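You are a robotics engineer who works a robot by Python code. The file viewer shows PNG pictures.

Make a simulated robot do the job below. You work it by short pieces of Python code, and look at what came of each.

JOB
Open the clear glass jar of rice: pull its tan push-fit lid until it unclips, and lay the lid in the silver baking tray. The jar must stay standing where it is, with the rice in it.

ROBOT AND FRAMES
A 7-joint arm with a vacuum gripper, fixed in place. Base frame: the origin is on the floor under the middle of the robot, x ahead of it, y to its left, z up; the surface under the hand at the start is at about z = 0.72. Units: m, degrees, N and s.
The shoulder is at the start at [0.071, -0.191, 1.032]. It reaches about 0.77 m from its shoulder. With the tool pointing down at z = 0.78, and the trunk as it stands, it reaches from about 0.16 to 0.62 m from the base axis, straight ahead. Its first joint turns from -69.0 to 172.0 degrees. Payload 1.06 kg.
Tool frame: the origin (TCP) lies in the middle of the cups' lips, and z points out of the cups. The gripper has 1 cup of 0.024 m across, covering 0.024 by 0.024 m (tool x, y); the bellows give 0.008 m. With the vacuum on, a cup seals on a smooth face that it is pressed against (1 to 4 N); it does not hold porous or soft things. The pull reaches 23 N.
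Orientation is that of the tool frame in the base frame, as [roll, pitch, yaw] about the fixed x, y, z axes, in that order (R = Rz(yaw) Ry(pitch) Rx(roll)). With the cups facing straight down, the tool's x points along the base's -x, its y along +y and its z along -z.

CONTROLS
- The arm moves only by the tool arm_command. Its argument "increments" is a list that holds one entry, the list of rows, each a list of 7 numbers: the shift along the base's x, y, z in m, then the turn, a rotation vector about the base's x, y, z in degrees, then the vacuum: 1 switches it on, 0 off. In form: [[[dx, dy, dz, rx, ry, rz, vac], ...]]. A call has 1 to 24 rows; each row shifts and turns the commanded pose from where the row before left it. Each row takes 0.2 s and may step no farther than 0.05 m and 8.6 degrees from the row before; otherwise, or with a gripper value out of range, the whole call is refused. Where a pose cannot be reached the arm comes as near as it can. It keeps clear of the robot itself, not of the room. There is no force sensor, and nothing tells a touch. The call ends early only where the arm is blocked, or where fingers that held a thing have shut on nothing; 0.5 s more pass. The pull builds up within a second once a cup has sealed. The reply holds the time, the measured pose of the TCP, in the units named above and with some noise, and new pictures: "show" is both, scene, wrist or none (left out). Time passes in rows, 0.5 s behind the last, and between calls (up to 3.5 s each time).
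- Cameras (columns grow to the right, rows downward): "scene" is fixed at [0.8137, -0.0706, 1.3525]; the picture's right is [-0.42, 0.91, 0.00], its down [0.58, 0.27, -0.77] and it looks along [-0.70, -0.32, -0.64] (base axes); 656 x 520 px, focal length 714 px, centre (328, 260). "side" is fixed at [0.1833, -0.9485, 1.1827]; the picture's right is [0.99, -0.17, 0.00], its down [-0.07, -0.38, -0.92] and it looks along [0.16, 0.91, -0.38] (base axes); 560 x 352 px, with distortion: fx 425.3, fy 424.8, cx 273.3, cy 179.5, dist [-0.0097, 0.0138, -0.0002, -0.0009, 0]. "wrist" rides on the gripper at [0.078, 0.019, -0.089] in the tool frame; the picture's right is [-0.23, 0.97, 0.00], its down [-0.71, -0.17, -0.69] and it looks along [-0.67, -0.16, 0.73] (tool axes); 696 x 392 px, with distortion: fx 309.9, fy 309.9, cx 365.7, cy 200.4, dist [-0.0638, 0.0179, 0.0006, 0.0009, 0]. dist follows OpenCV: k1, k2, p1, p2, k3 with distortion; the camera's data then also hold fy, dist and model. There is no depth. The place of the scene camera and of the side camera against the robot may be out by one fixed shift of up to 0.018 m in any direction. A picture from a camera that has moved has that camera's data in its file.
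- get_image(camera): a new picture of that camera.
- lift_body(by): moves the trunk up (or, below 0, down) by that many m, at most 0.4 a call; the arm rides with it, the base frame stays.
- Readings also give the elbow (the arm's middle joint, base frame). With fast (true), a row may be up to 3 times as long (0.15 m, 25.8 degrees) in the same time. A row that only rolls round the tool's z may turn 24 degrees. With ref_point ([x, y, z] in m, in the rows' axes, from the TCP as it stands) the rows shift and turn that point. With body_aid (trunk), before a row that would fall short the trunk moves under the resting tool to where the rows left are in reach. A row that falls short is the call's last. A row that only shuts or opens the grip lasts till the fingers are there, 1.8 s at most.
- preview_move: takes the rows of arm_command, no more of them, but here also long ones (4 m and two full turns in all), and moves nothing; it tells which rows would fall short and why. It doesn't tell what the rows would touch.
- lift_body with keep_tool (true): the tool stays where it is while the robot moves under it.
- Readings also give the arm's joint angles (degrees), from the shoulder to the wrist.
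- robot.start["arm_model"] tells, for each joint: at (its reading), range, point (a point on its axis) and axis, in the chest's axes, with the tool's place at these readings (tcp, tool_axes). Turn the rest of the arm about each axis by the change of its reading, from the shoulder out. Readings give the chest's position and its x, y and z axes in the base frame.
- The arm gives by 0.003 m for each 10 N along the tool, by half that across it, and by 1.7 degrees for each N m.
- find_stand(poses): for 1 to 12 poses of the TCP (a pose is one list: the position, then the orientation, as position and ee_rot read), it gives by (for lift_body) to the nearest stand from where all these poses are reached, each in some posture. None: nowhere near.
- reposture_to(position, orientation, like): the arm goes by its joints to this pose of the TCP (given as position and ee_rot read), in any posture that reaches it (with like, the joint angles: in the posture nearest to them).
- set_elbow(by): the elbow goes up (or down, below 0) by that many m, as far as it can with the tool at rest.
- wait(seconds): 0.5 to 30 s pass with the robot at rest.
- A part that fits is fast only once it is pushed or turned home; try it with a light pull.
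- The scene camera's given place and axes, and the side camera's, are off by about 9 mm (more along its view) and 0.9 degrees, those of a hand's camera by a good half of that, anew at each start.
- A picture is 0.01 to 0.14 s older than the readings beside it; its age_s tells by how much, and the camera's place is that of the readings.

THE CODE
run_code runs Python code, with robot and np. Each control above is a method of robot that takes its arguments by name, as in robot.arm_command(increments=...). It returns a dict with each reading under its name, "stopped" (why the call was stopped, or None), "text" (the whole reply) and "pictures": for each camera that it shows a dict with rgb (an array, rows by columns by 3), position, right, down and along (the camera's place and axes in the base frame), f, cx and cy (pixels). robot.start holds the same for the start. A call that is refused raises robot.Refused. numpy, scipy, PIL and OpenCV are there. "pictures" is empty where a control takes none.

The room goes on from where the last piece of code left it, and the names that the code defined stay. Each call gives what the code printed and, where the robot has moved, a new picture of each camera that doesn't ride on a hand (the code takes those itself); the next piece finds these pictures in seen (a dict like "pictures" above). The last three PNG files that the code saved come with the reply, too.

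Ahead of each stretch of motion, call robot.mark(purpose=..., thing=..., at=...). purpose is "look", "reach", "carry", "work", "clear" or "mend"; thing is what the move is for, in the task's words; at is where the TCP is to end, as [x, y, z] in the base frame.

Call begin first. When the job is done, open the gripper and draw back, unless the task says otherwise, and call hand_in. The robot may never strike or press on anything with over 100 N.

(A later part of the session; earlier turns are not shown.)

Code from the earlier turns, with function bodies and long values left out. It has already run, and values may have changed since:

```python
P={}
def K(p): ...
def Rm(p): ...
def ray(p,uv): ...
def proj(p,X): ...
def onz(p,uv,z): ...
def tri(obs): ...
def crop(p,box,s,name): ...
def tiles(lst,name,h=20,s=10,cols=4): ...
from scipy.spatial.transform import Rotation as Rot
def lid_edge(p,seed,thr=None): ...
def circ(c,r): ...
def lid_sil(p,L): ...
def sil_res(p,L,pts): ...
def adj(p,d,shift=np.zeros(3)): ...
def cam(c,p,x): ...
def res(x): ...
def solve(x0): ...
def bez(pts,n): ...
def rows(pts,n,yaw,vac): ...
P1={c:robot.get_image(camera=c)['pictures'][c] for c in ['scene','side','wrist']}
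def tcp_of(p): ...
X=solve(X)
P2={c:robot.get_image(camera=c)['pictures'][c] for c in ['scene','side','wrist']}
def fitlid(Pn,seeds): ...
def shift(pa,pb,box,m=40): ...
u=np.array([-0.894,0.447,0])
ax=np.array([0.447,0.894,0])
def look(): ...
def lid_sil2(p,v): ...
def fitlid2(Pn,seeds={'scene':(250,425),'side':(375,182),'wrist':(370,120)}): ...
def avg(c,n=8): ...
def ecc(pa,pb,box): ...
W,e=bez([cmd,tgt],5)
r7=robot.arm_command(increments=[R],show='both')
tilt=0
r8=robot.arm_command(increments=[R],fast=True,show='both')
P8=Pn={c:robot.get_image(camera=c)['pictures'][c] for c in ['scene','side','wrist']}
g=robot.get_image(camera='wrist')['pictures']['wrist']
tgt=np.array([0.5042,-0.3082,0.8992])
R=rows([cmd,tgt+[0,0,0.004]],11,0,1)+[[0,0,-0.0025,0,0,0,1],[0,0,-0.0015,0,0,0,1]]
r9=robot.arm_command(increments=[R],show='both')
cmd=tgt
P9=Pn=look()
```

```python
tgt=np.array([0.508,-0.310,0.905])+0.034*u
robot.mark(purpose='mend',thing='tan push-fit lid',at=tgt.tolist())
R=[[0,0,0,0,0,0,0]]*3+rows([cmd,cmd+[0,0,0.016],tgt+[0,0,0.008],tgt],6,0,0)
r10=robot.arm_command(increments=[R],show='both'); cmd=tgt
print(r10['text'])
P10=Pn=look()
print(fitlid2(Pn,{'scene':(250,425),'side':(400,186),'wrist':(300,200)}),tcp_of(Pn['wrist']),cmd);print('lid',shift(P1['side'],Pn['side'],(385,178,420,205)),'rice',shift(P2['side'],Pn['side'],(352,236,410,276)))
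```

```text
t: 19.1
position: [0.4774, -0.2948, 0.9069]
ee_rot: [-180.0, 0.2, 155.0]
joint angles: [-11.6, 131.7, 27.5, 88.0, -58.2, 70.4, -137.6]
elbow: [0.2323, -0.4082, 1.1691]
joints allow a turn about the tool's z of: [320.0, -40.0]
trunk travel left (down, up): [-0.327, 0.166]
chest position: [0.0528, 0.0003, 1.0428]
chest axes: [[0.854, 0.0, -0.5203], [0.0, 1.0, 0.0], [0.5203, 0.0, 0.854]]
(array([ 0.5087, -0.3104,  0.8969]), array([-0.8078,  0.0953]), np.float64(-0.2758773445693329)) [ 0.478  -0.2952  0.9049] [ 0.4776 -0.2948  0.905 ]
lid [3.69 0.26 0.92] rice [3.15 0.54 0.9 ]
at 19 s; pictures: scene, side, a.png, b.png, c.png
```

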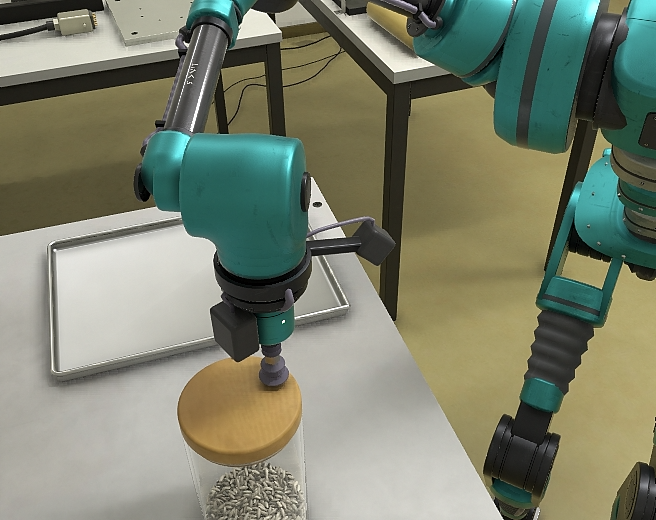

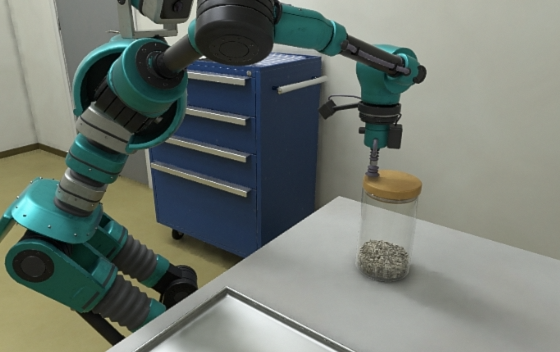

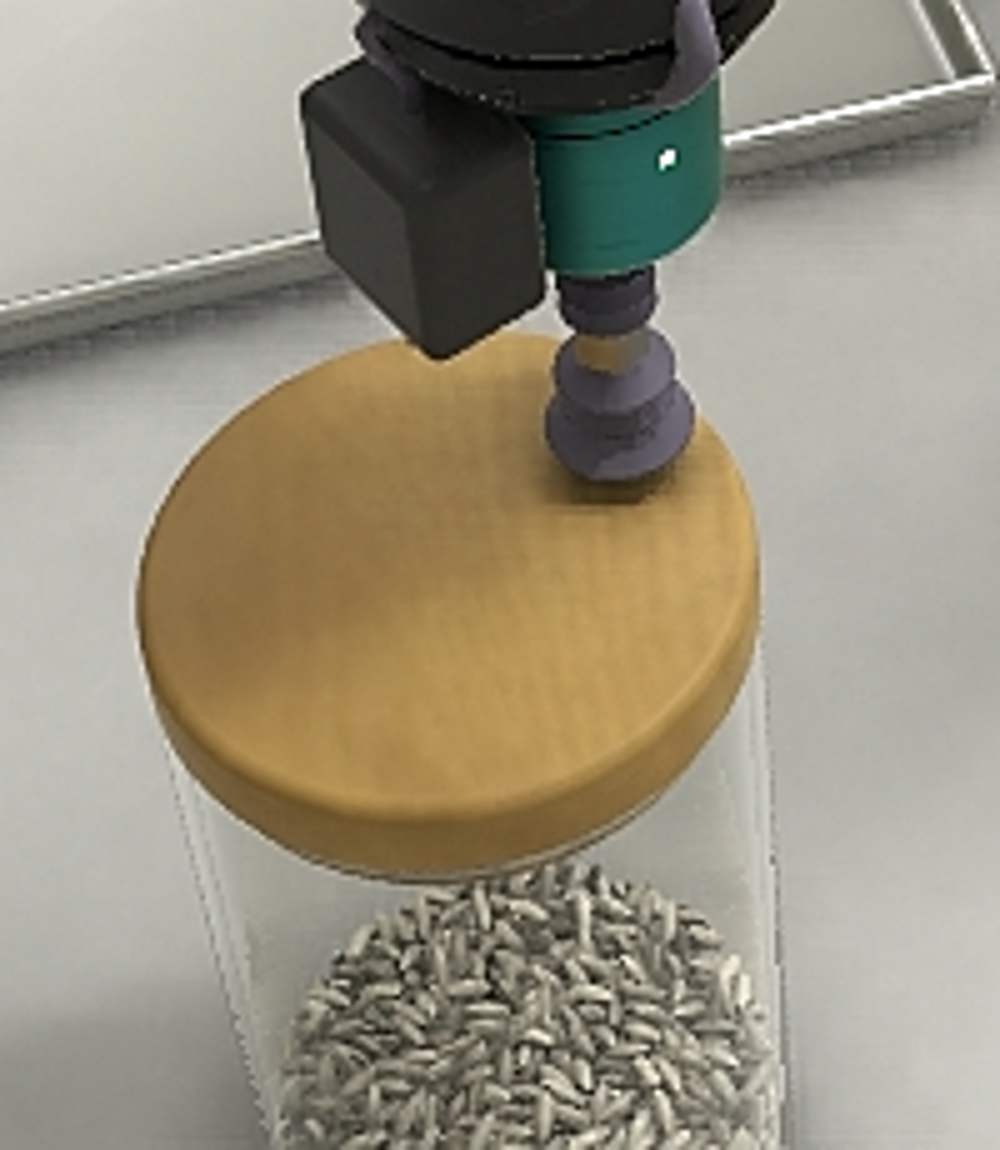

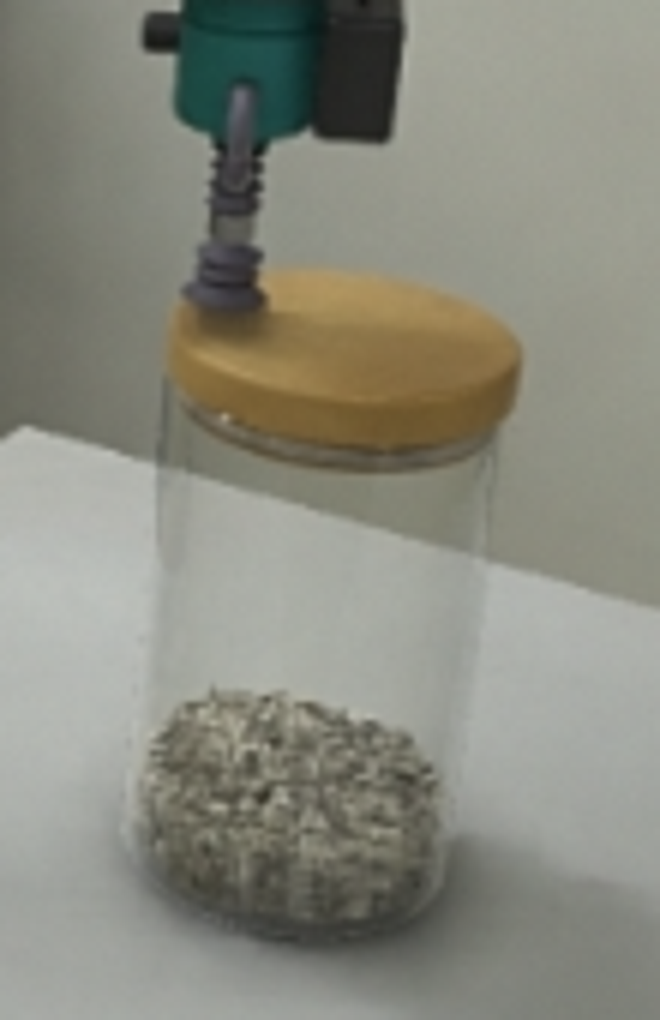

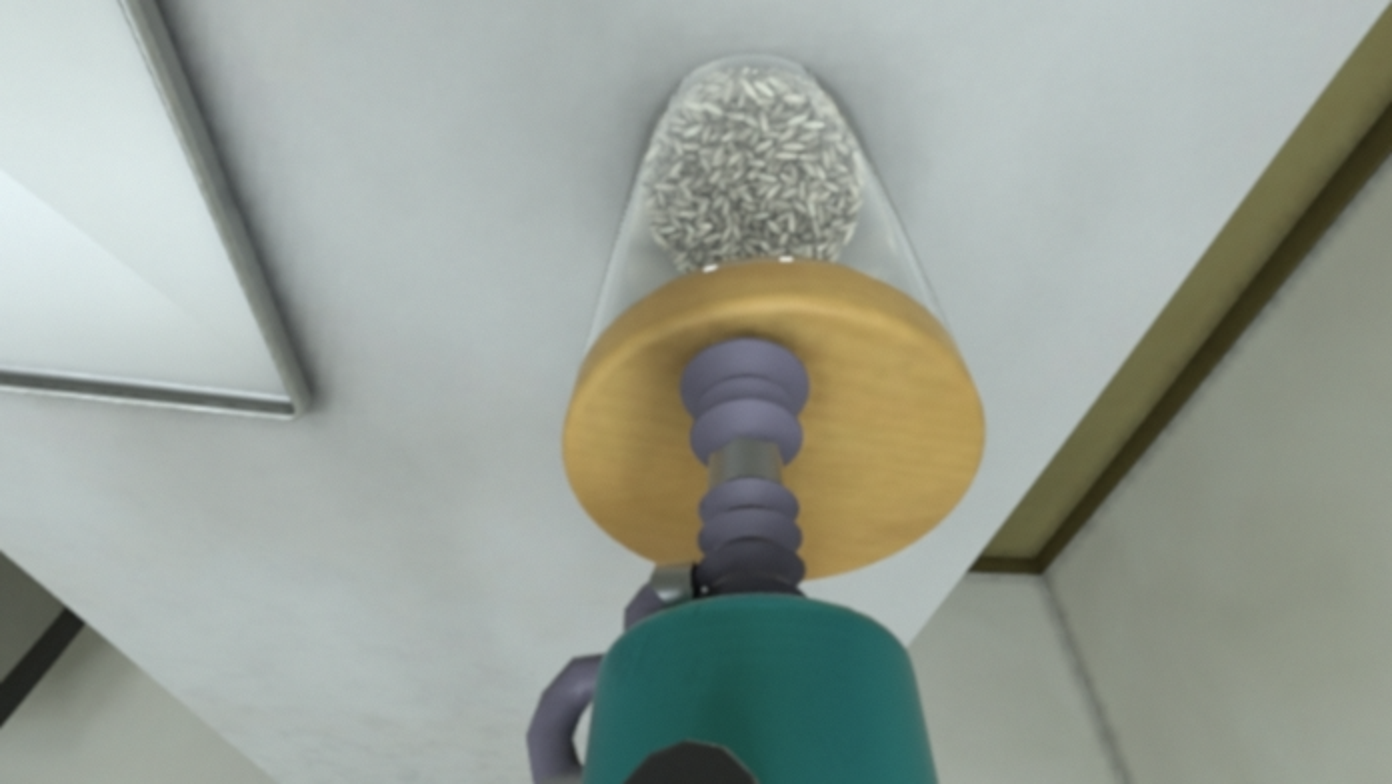

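```python
tgt=cmd+[0,0,-0.0103]-0.0007*u
robot.mark(purpose='reach',thing='tan push-fit lid',at=tgt.tolist())
r11=robot.arm_command(increments=[rows([cmd,tgt],4,0,1)+[[0,0,0,0,0,0,1]]],show='both'); cmd=tgt
P11={c:robot.get_image(camera=c)['pictures'][c] for c in ['scene','side','wrist']}
print(r11['position'],tcp_of(P11['wrist']),cmd)
dz=[0.001,0.002,0.002,0.002,0.0015,0.0015,0.001,0.001,0.001]
da=[0,0.3,0.7,1.2,1.5,1.5,1.5,1.5,0.8]
tgt=cmd+[0,0,sum(dz)]
robot.mark(purpose='work',thing='tan push-fit lid',at=tgt.tolist())
r12=robot.arm_command(increments=[[[0,0,z,*(ax*a).tolist(),1] for z,a in zip(dz,da)]],show='both'); cmd=tgt; tilt=sum(da)
print(r12['text'],cmd)
P12=Pn=look()
S2={'scene':(250,425),'side':(400,186),'wrist':(300,200)}
print(fitlid2(Pn,S2),tcp_of(Pn['wrist']));print('lid',shift(P11['side'],Pn['side'],(385,178,425,205)),'rice',shift(P11['side'],Pn['side'],(355,236,413,276)))
```

```text
[0.478, -0.2936, 0.8992] [ 0.478  -0.2959  0.8984] [ 0.4782 -0.2951  0.8947]
t: 22.4
position: [0.4801, -0.2947, 0.9091]
ee_rot: [179.6, -8.7, 155.1]
joint angles: [-16.1, 133.2, 28.9, 80.6, -50.7, 77.8, -143.9]
elbow: [0.2475, -0.4, 1.1575]
joints allow a turn about the tool's z of: [320.0, -30.0]
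trunk travel left (down, up): [-0.327, 0.166]
chest position: [0.0527, 0.0005, 1.0428]
chest axes: [[0.854, -0.0001, -0.5203], [0.0, 1.0, -0.0002], [0.5203, 0.0001, 0.854]] [ 0.4782 -0.2951  0.9077]
(array([ 0.5106, -0.3105,  0.9025]), array([2.203 , 5.7927]), np.float64(6.163407282436938)) [ 0.4803 -0.2957  0.9082]
lid [ 1.04 -1.83  0.9 ] rice [-0.   -0.    0.99]
at 22 s; pictures: scene, side, a.png, b.png, c.png
```

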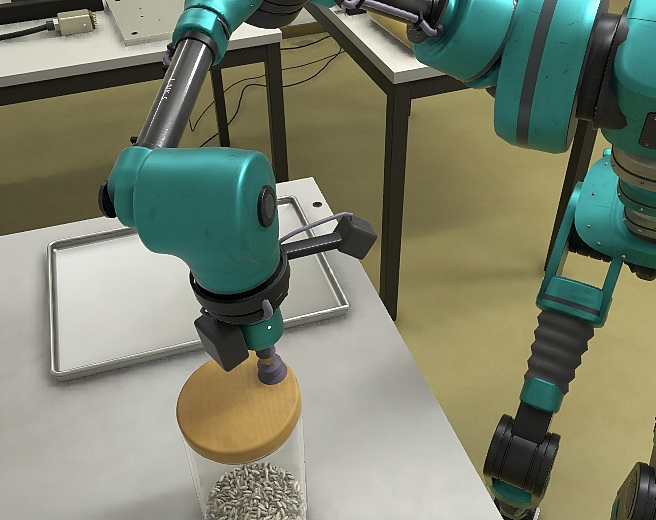

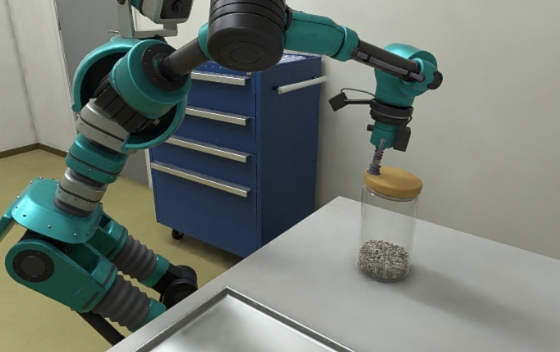

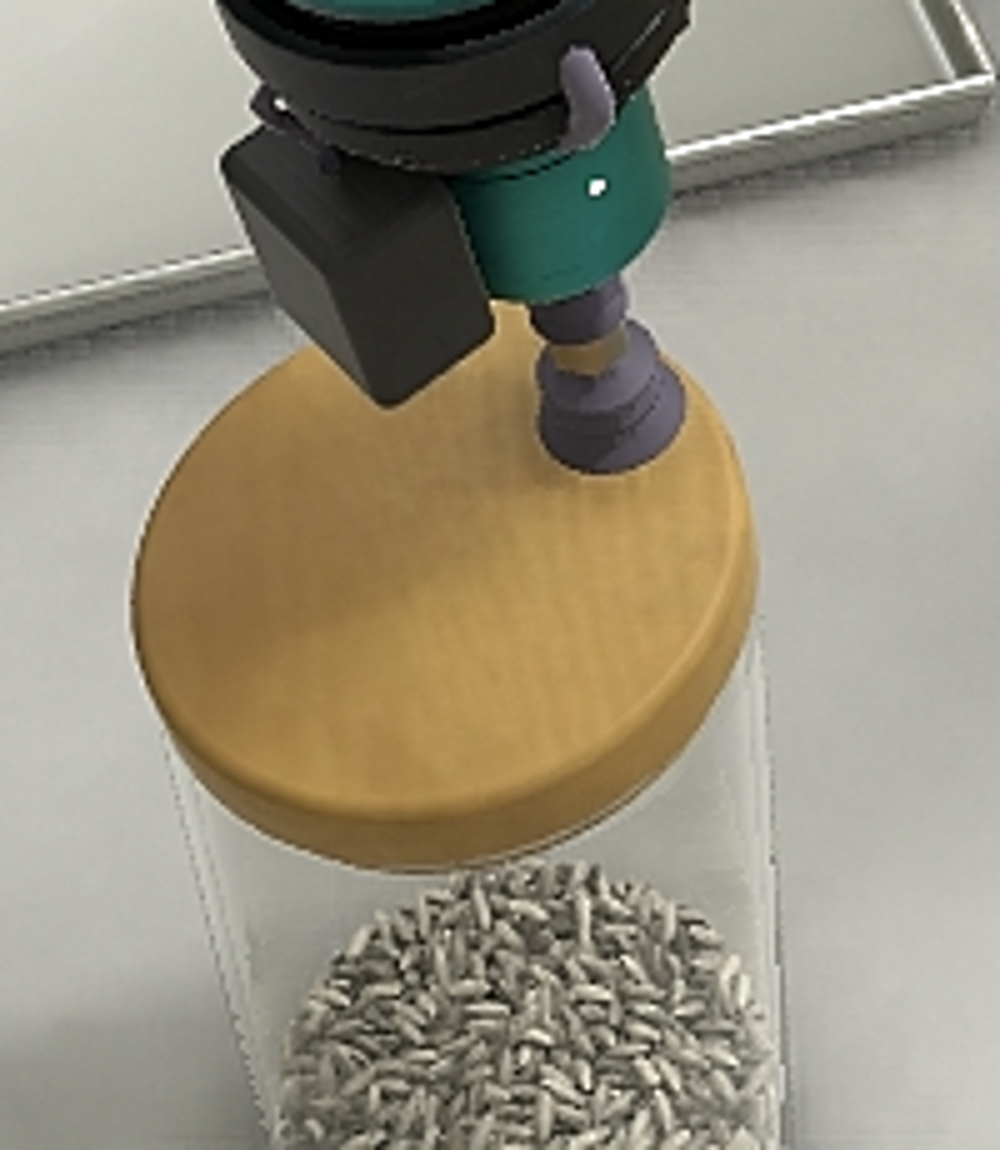

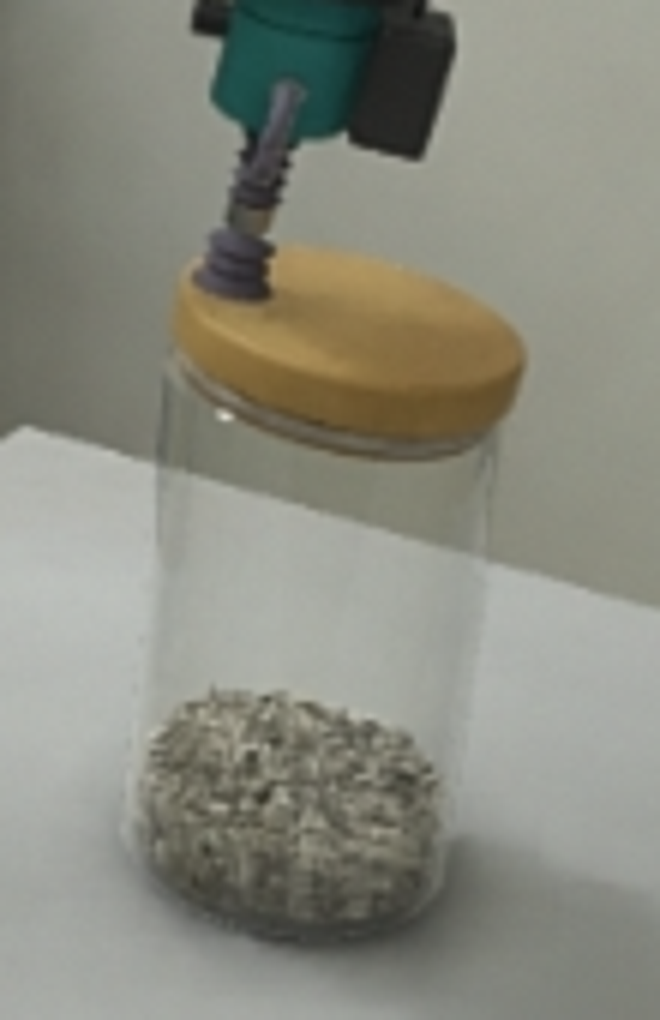

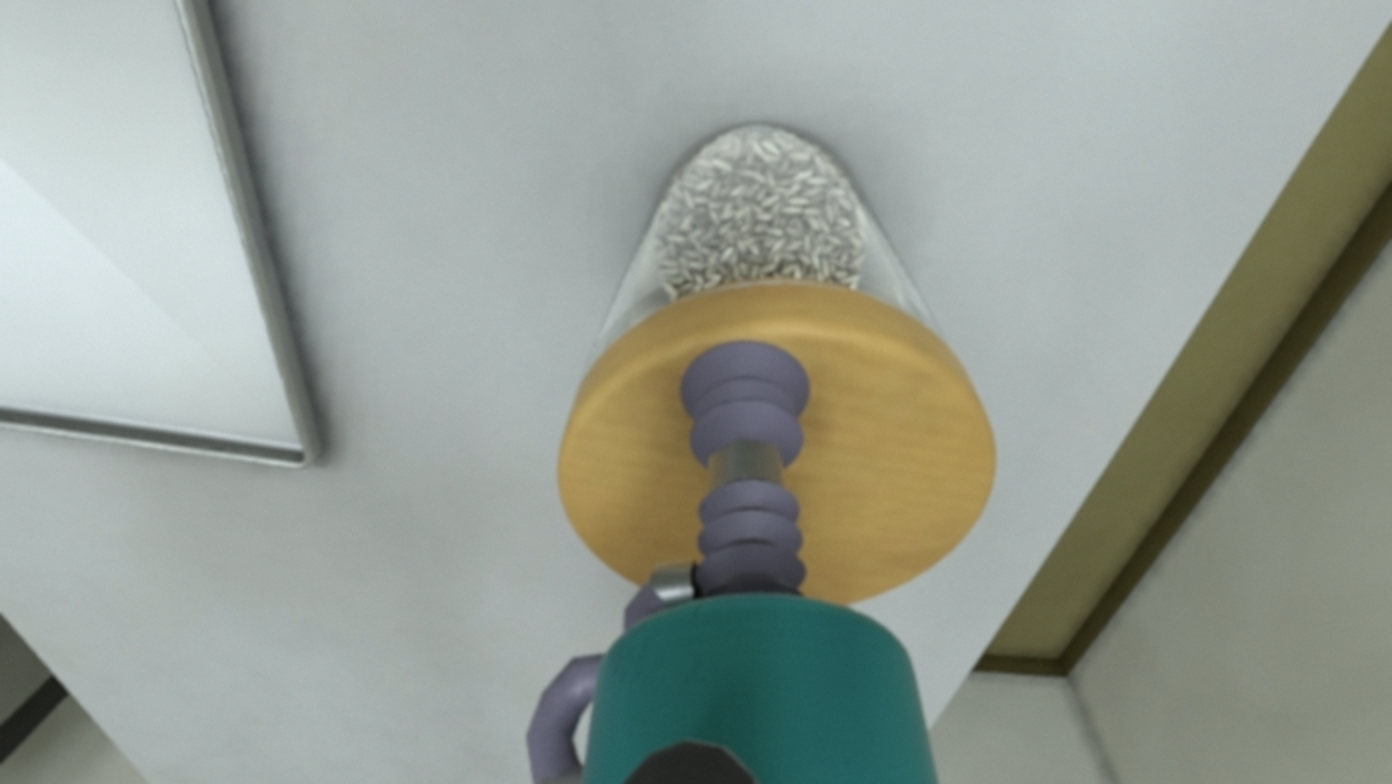

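```python
dz=[0.003,0.004,0.006,0.008,0.010,0.009,0.005]
da=[0,0,0.3,0.7,1.0,1.0,0.5]
tgt=cmd+[0,0,sum(dz)]
robot.mark(purpose='work',thing='tan push-fit lid',at=tgt.tolist())
r13=robot.arm_command(increments=[[[0,0,z,*(-ax*a).tolist(),1] for z,a in zip(dz,da)]],show='both'); cmd=tgt; tilt-=sum(da)
print(r13['text'],cmd,tilt)
P13=Pn=look()
print('rice',shift(P11['side'],Pn['side'],(355,236,413,276)))
print(fitlid2(Pn,{'scene':(240,390),'side':(402,160),'wrist':(310,210)}),tcp_of(Pn['wrist']))
```

```text
t: 24.1
position: [0.4777, -0.2957, 0.9521]
ee_rot: [179.9, -5.5, 154.9]
joint angles: [-10.0, 133.5, 29.2, 81.3, -51.5, 81.0, -142.4]
elbow: [0.235, -0.4012, 1.1761]
joints allow a turn about the tool's z of: [320.0, -30.0]
trunk travel left (down, up): [-0.327, 0.166]
chest position: [0.0529, 0.0003, 1.0428]
chest axes: [[0.8539, 0.0, -0.5204], [0.0, 1.0, 0.0], [0.5204, 0.0, 0.8539]] [ 0.4782 -0.2951  0.9527] 5.5
rice [-0.01 -0.02  0.99]
(array([ 0.5098, -0.3108,  0.9469]), array([1.3278, 4.2536]), np.float64(4.396214404189369)) [ 0.4785 -0.2951  0.9518]
at 24 s; pictures: scene, side, a.png, b.png, c.png
```

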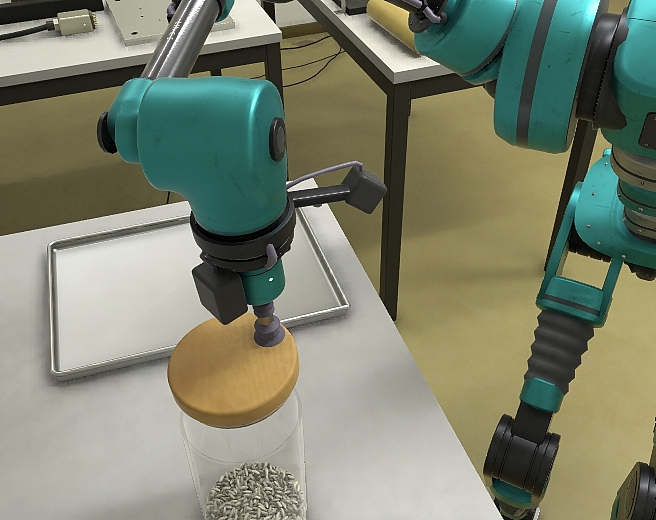

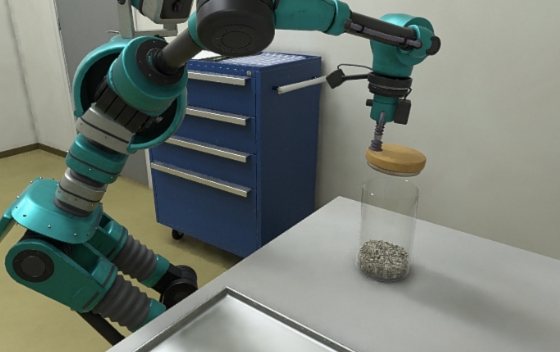

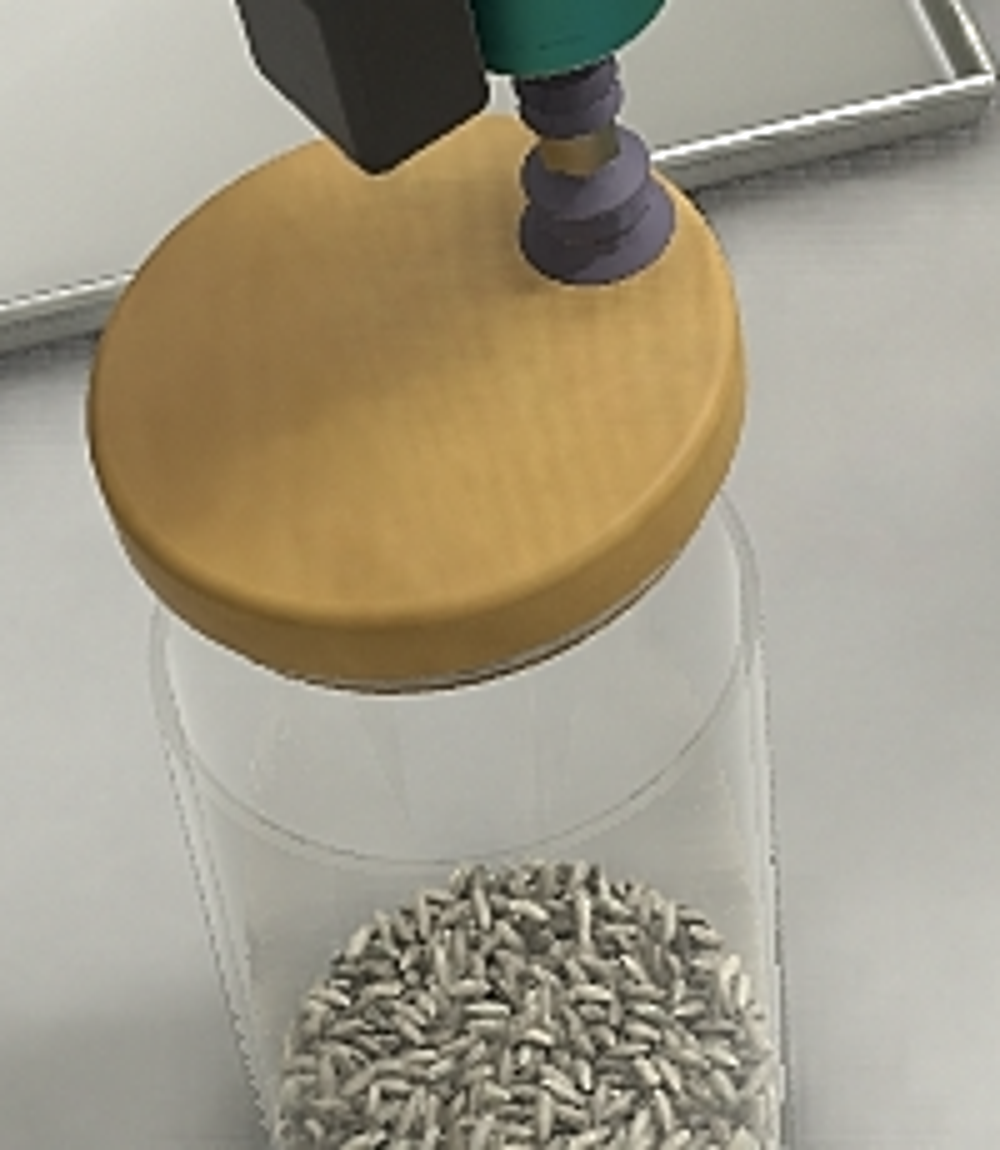

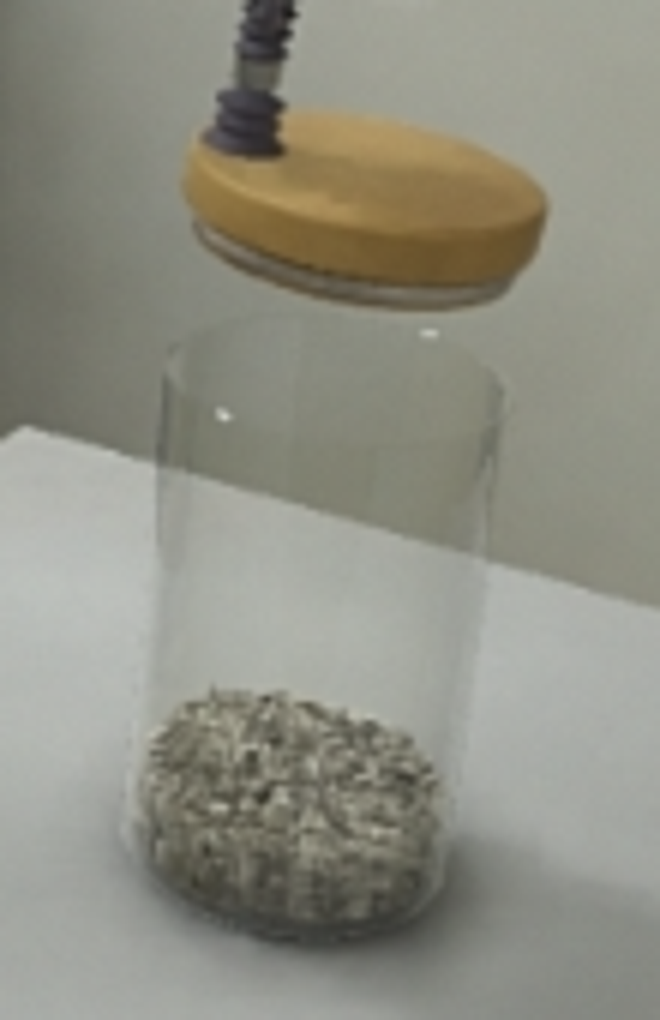

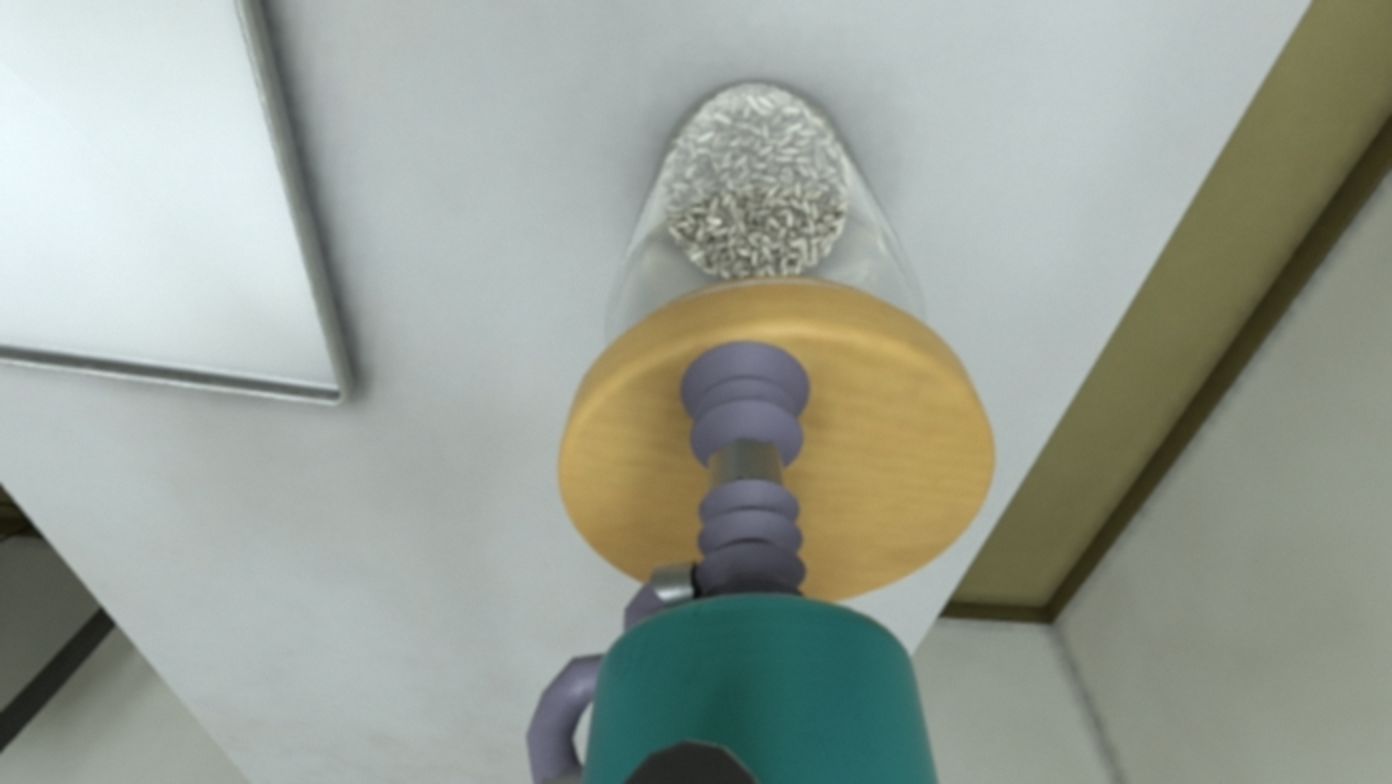

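```python
q=cam('scene',P['scene'],X)
C=np.array([onz(q,uv,X[28]) for uv in [(347.3,305),(52.5,371.5),(49,243),(294,197)]]);tc=C.mean(0)
yaw=-42
offl=Rot.from_euler('z',yaw,degrees=True).apply(-0.0335*u)
tgt=np.array([tc[0]-offl[0],tc[1]-offl[1],0.768])
W,e=bez([cmd,cmd+[-0.11,-0.10,0.015],tgt+[0.01,0.01,0.13],tgt],17)
ee=np.clip(e/0.85,0,1)
Rs=[Rot.from_euler('z',yaw*s,degrees=True)*Rot.from_rotvec(-ax*np.radians(tilt)*s) for s in ee]
R=[[*map(float,W[i+1]-W[i]),*map(float,np.degrees((Rs[i+1]*Rs[i].inv()).as_rotvec())),1] for i in range(len(W)-1)]
ok=True
for w,s in zip(W,ee):
    lc=w+Rot.from_euler('z',yaw*s,degrees=True).apply(-0.0335*u)
    dj=np.linalg.norm(lc[:2]-[0.5087,-0.3104])
    if dj<0.13 and w[2]-0.03<0.882+0.02: ok=False
pv=robot.preview_move(increments=[R+[[0,0,-0.03,0,0,0,1],[0,0,0.14,0,0,0,0]]])['text']
print(tc,tgt,ok,pv,np.linalg.norm(np.array(R)[:,:3],axis=1).max())
if ok and pv.startswith('every'):
    robot.mark(purpose='carry',thing='tan push-fit lid',at=[float(tgt[0]),float(tgt[1]),0.746])
    r14=robot.arm_command(increments=[R],show='both'); cmd=tgt; tilt=0
    print(r14['text'],r14['stopped'])
    P14=Pn={c:robot.get_image(camera=c)['pictures'][c] for c in ['scene','side','wrist']}
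    crop(Pn['scene'],(30,150,370,400),4,'a.png');crop(Pn['side'],(130,200,400,352),5,'b.png');crop(Pn['wrist'],(0,0,696,392),2,'c.png')
```

```text
[ 0.238  -0.5589  0.7322] [ 0.2257 -0.5277  0.768 ] True every row is in reach 0.03573579854716861
t: 28.2
position: [0.2257, -0.5287, 0.769]
ee_rot: [180.0, -0.2, 113.2]
joint angles: [-29.5, 57.4, 64.0, 98.3, -105.0, 91.4, -134.2]
elbow: [-0.0451, -0.4606, 0.9496]
joints allow a turn about the tool's z of: [310.0, -40.0]
trunk travel left (down, up): [-0.327, 0.166]
chest position: [0.0528, 0.0002, 1.0433]
chest axes: [[0.8542, 0.0, -0.5199], [0.0, 1.0, 0.0001], [0.5199, -0.0001, 0.8542]] None
at 28 s; pictures: scene, side, a.png, b.png, c.png
```

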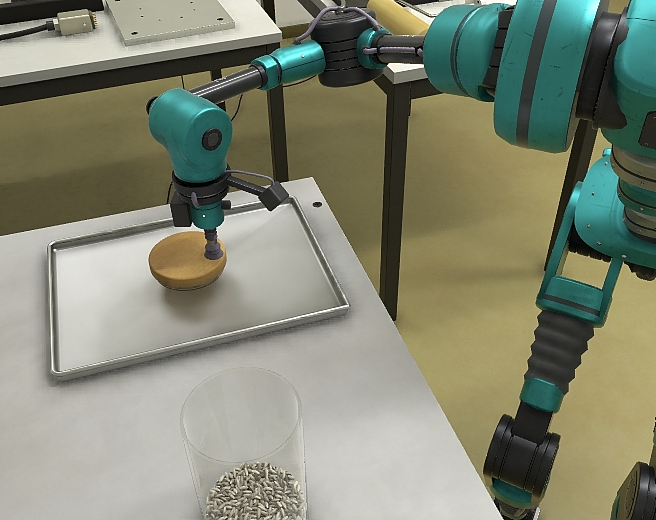

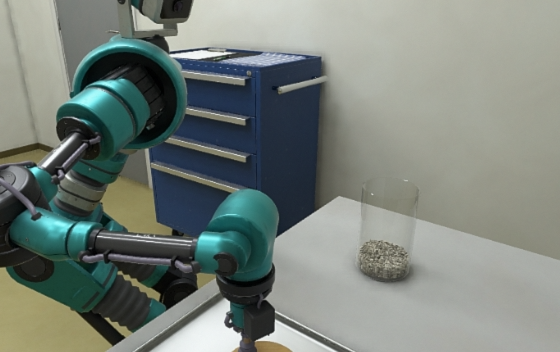

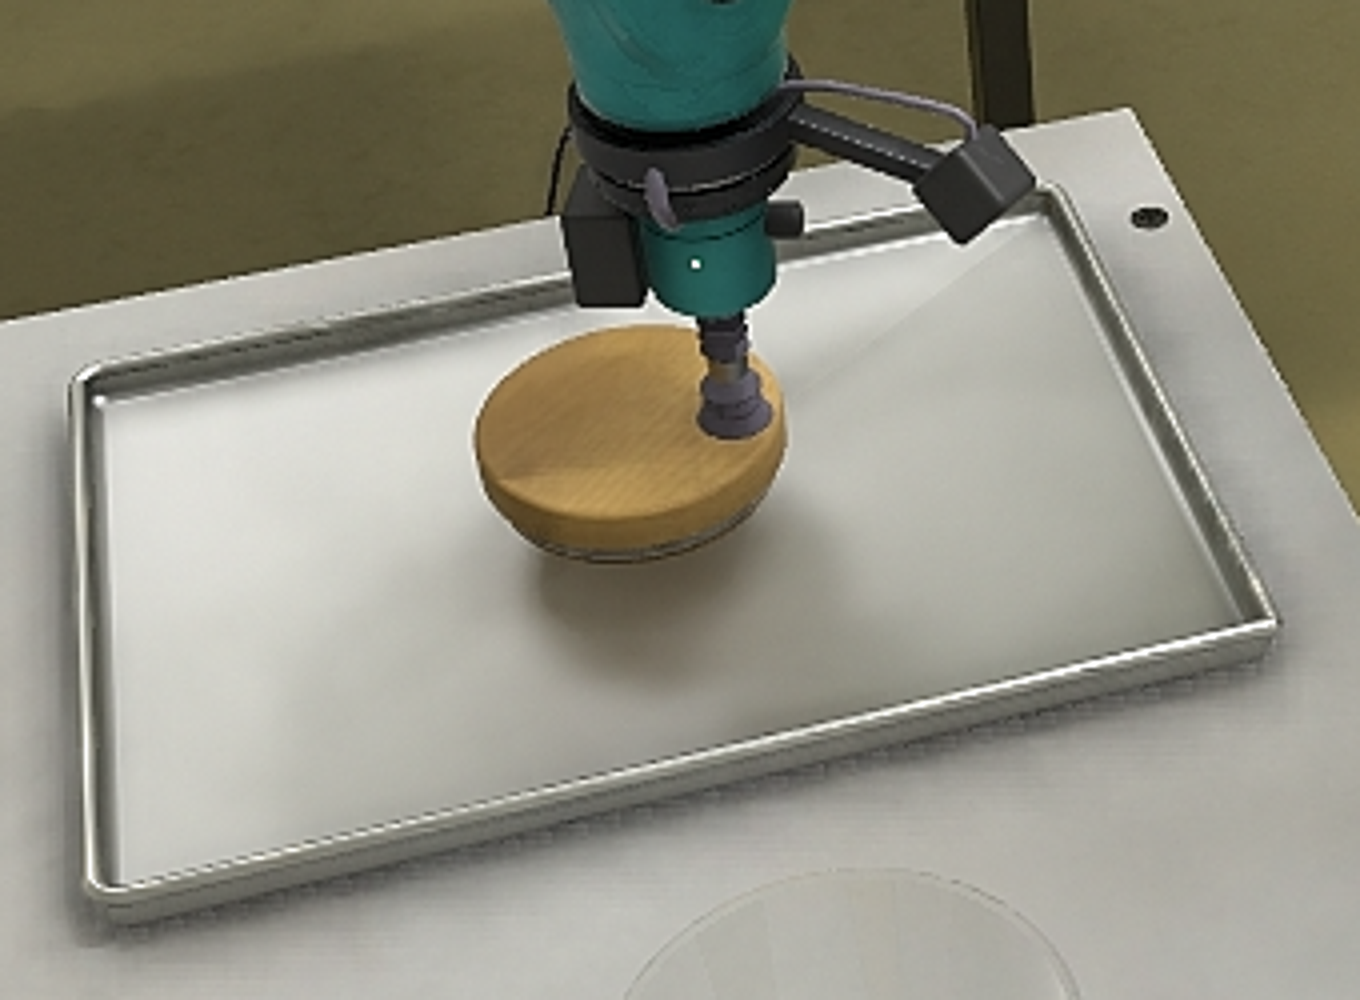

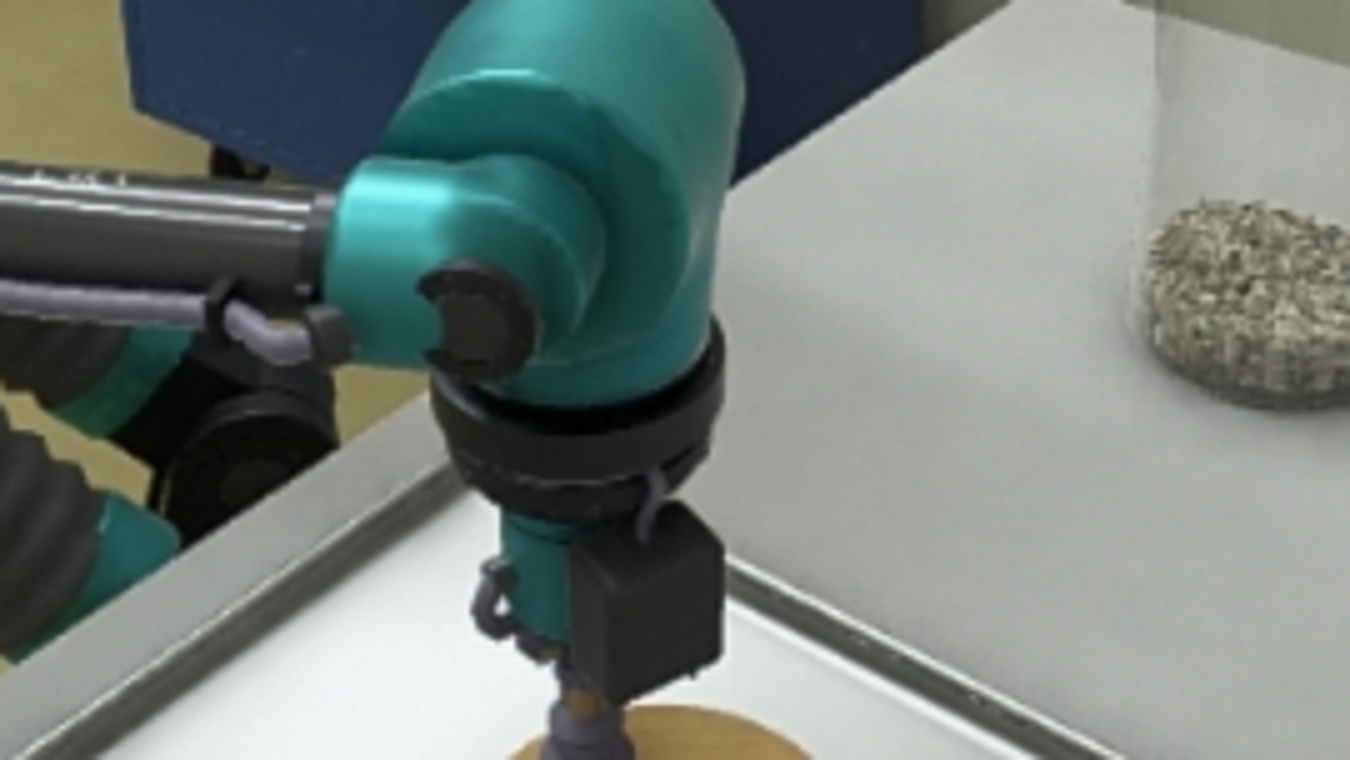

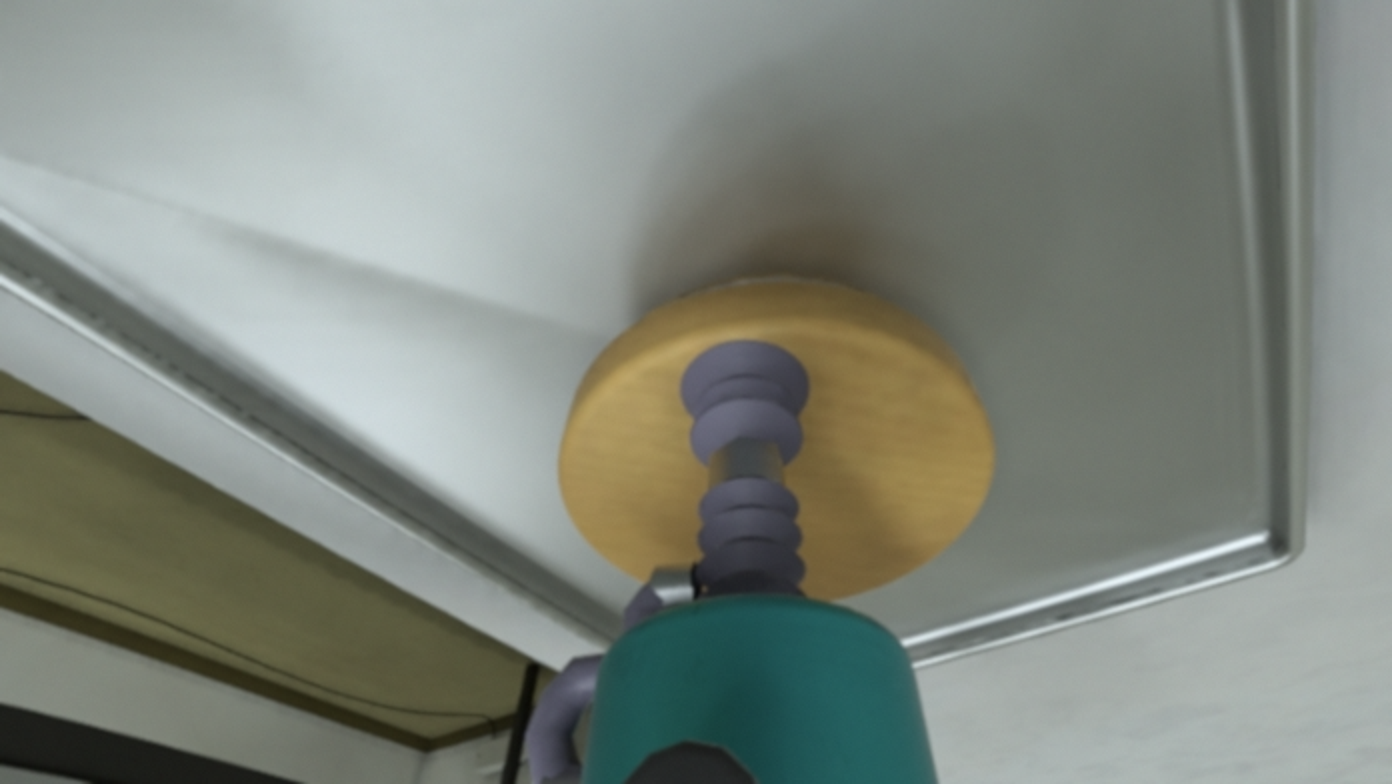

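```python
qs=cam('side',P['side'],X)
for z in [0.716,0.718,0.72,0.722]: print(z,proj(qs,circ([X[21],X[22],z],0.046))[:,1].max(),'obs',155+1015/8-0.5)
print(tri([(cam('wrist',P14['wrist'],X),(647,277)),(cam('scene',P['scene'],X),(52.5,371.5))]))
tgt=np.array([cmd[0],cmd[1],0.7428])
robot.mark(purpose='carry',thing='tan push-fit lid',at=tgt.tolist())
dz=np.array([3,6,6,4.5,3,1.7,1.0]);dz*= (cmd[2]-tgt[2])/dz.sum()
r15=robot.arm_command(increments=[[[0,0,-float(z),0,0,0,1] for z in dz]],show='both'); cmd=tgt
print(r15['text'],r15['stopped'])
P15=Pn={c:robot.get_image(camera=c)['pictures'][c] for c in ['scene','side','wrist']}
print(cmd,tcp_of(P14['wrist']),tcp_of(Pn['wrist']))
crop(Pn['scene'],(120,210,270,330),8,'a.png');crop(Pn['wrist'],(0,0,696,392),2,'c.png')
```

```text
0.716 280.7599304494273 obs 281.375
0.718 279.844079205884 obs 281.375
0.72 278.9263989504054 obs 281.375
0.722 278.0068842349675 obs 281.375
(array([ 0.4502, -0.6063,  0.7333]), [array([-0.2,  1. ]), array([0.4, 0.5])])
t: 29.8
position: [0.2277, -0.5287, 0.7483]
ee_rot: [179.9, -0.1, 113.2]
joint angles: [-28.7, 57.4, 59.9, 96.9, -105.8, 87.7, -134.5]
elbow: [-0.0445, -0.461, 0.9497]
joints allow a turn about the tool's z of: [320.0, -40.0]
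trunk travel left (down, up): [-0.327, 0.166]
chest position: [0.053, -0.0003, 1.0428]
chest axes: [[0.8546, -0.0004, -0.5193], [0.0, 1.0, -0.0007], [0.5193, 0.0006, 0.8546]] None
[ 0.2257 -0.5277  0.7428] [ 0.2257 -0.5299  0.7683] [ 0.2272 -0.5288  0.7467]
at 30 s; pictures: scene, side, a.png, c.png
```

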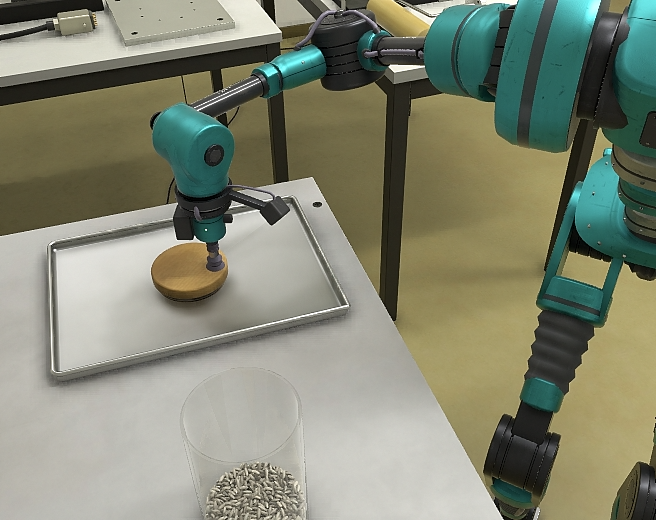

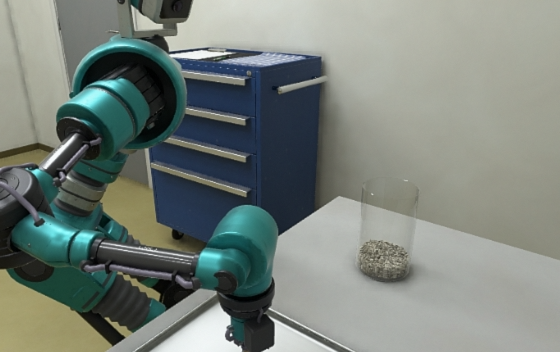

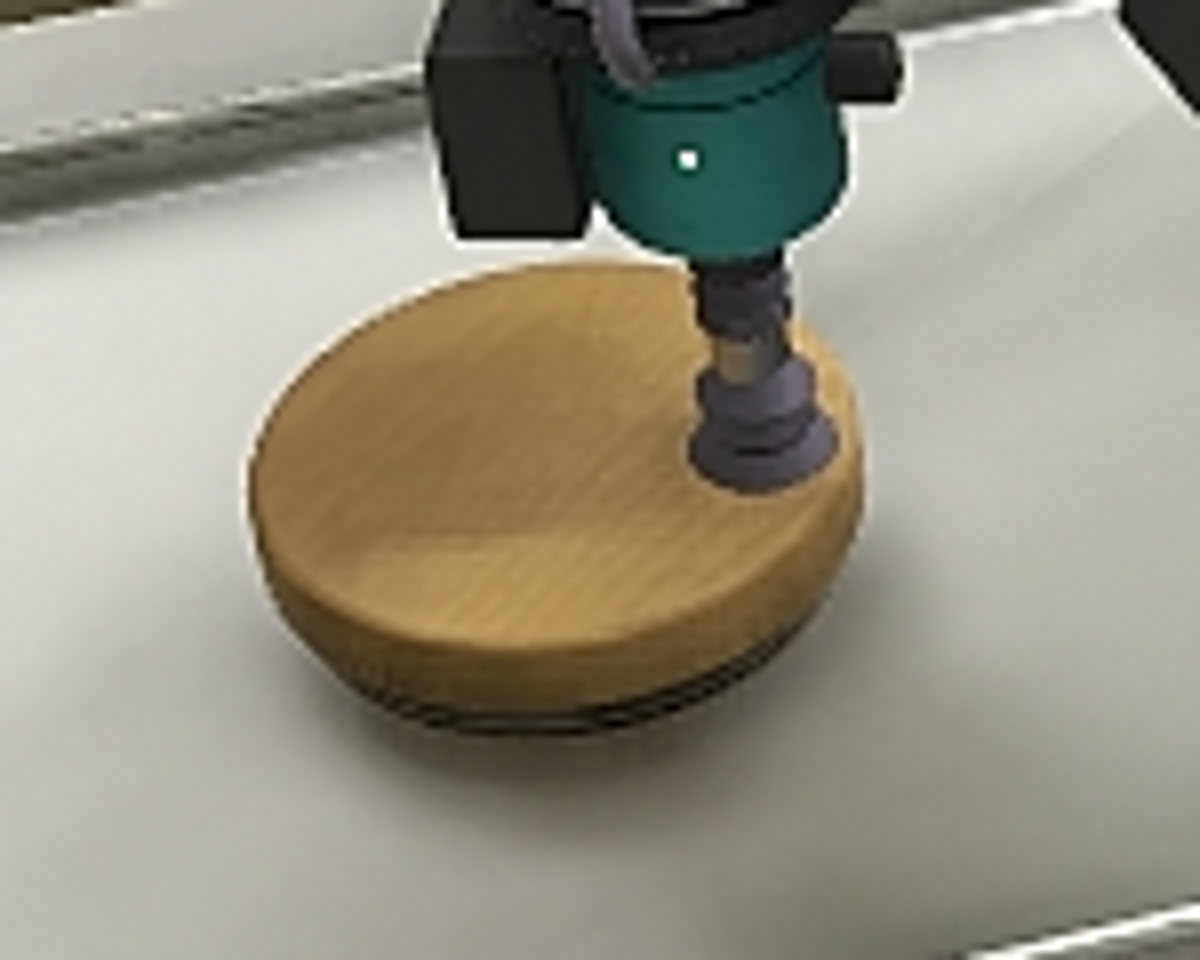

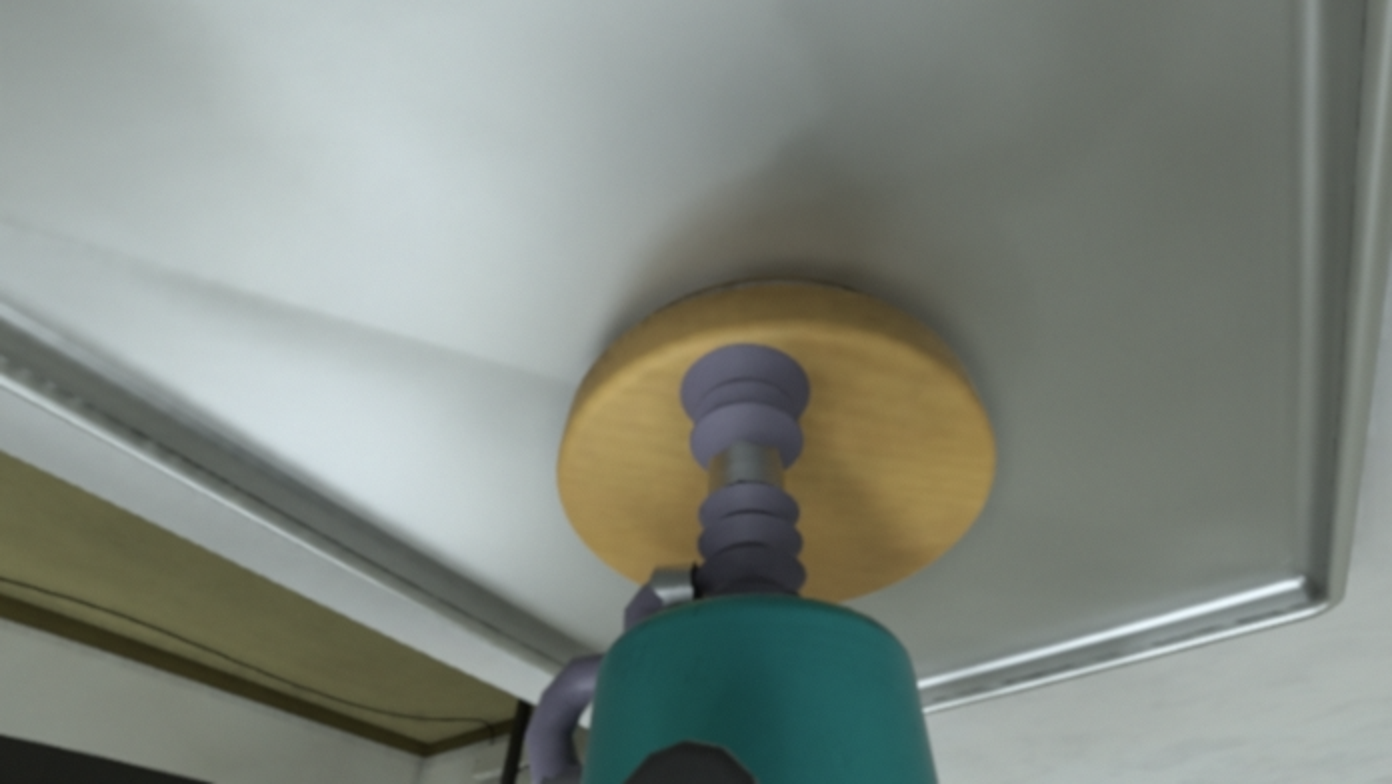

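```python
tgt=cmd+[0,0,0.14]
robot.mark(purpose='clear',thing='tan push-fit lid',at=tgt.tolist())
R=[[0,0,0,0,0,0,0],[0,0,0.001,0,0,0,0],[0,0,0.002,0,0,0,0]]+rows([cmd+[0,0,0.003],tgt],8,0,0)
r16=robot.arm_command(increments=[R],show='both'); cmd=tgt
print(r16['text'],r16['stopped'])
P16=Pn={c:robot.get_image(camera=c)['pictures'][c] for c in ['scene','side','wrist']}
print('rice vs start',shift(P['side'],Pn['side'],(352,236,410,276)),'tray',shift(P['scene'],Pn['scene'],(40,340,100,390),10),shift(P['scene'],Pn['scene'],(310,280,360,325),10))
crop(Pn['scene'],(30,150,370,520),3,'a.png');crop(Pn['wrist'],(0,0,696,392),2,'c.png')
```

```text
t: 32.8
position: [0.2258, -0.5289, 0.8843]
ee_rot: [179.7, 0.0, 113.2]
joint angles: [-44.0, 62.1, 90.5, 99.6, -94.4, 104.1, -132.1]
elbow: [-0.0434, -0.4721, 0.9984]
joints allow a turn about the tool's z of: [300.0, -40.0]
trunk travel left (down, up): [-0.327, 0.166]
chest position: [0.0536, 0.0, 1.0398]
chest axes: [[0.8533, 0.0, -0.5214], [0.0, 1.0, 0.0001], [0.5214, -0.0001, 0.8533]] None
rice vs start [3.06 0.49 0.84] tray [ 0.01 -0.01  0.99] [0.01 0.03 0.99]
at 33 s; pictures: scene, side, a.png, c.png
```

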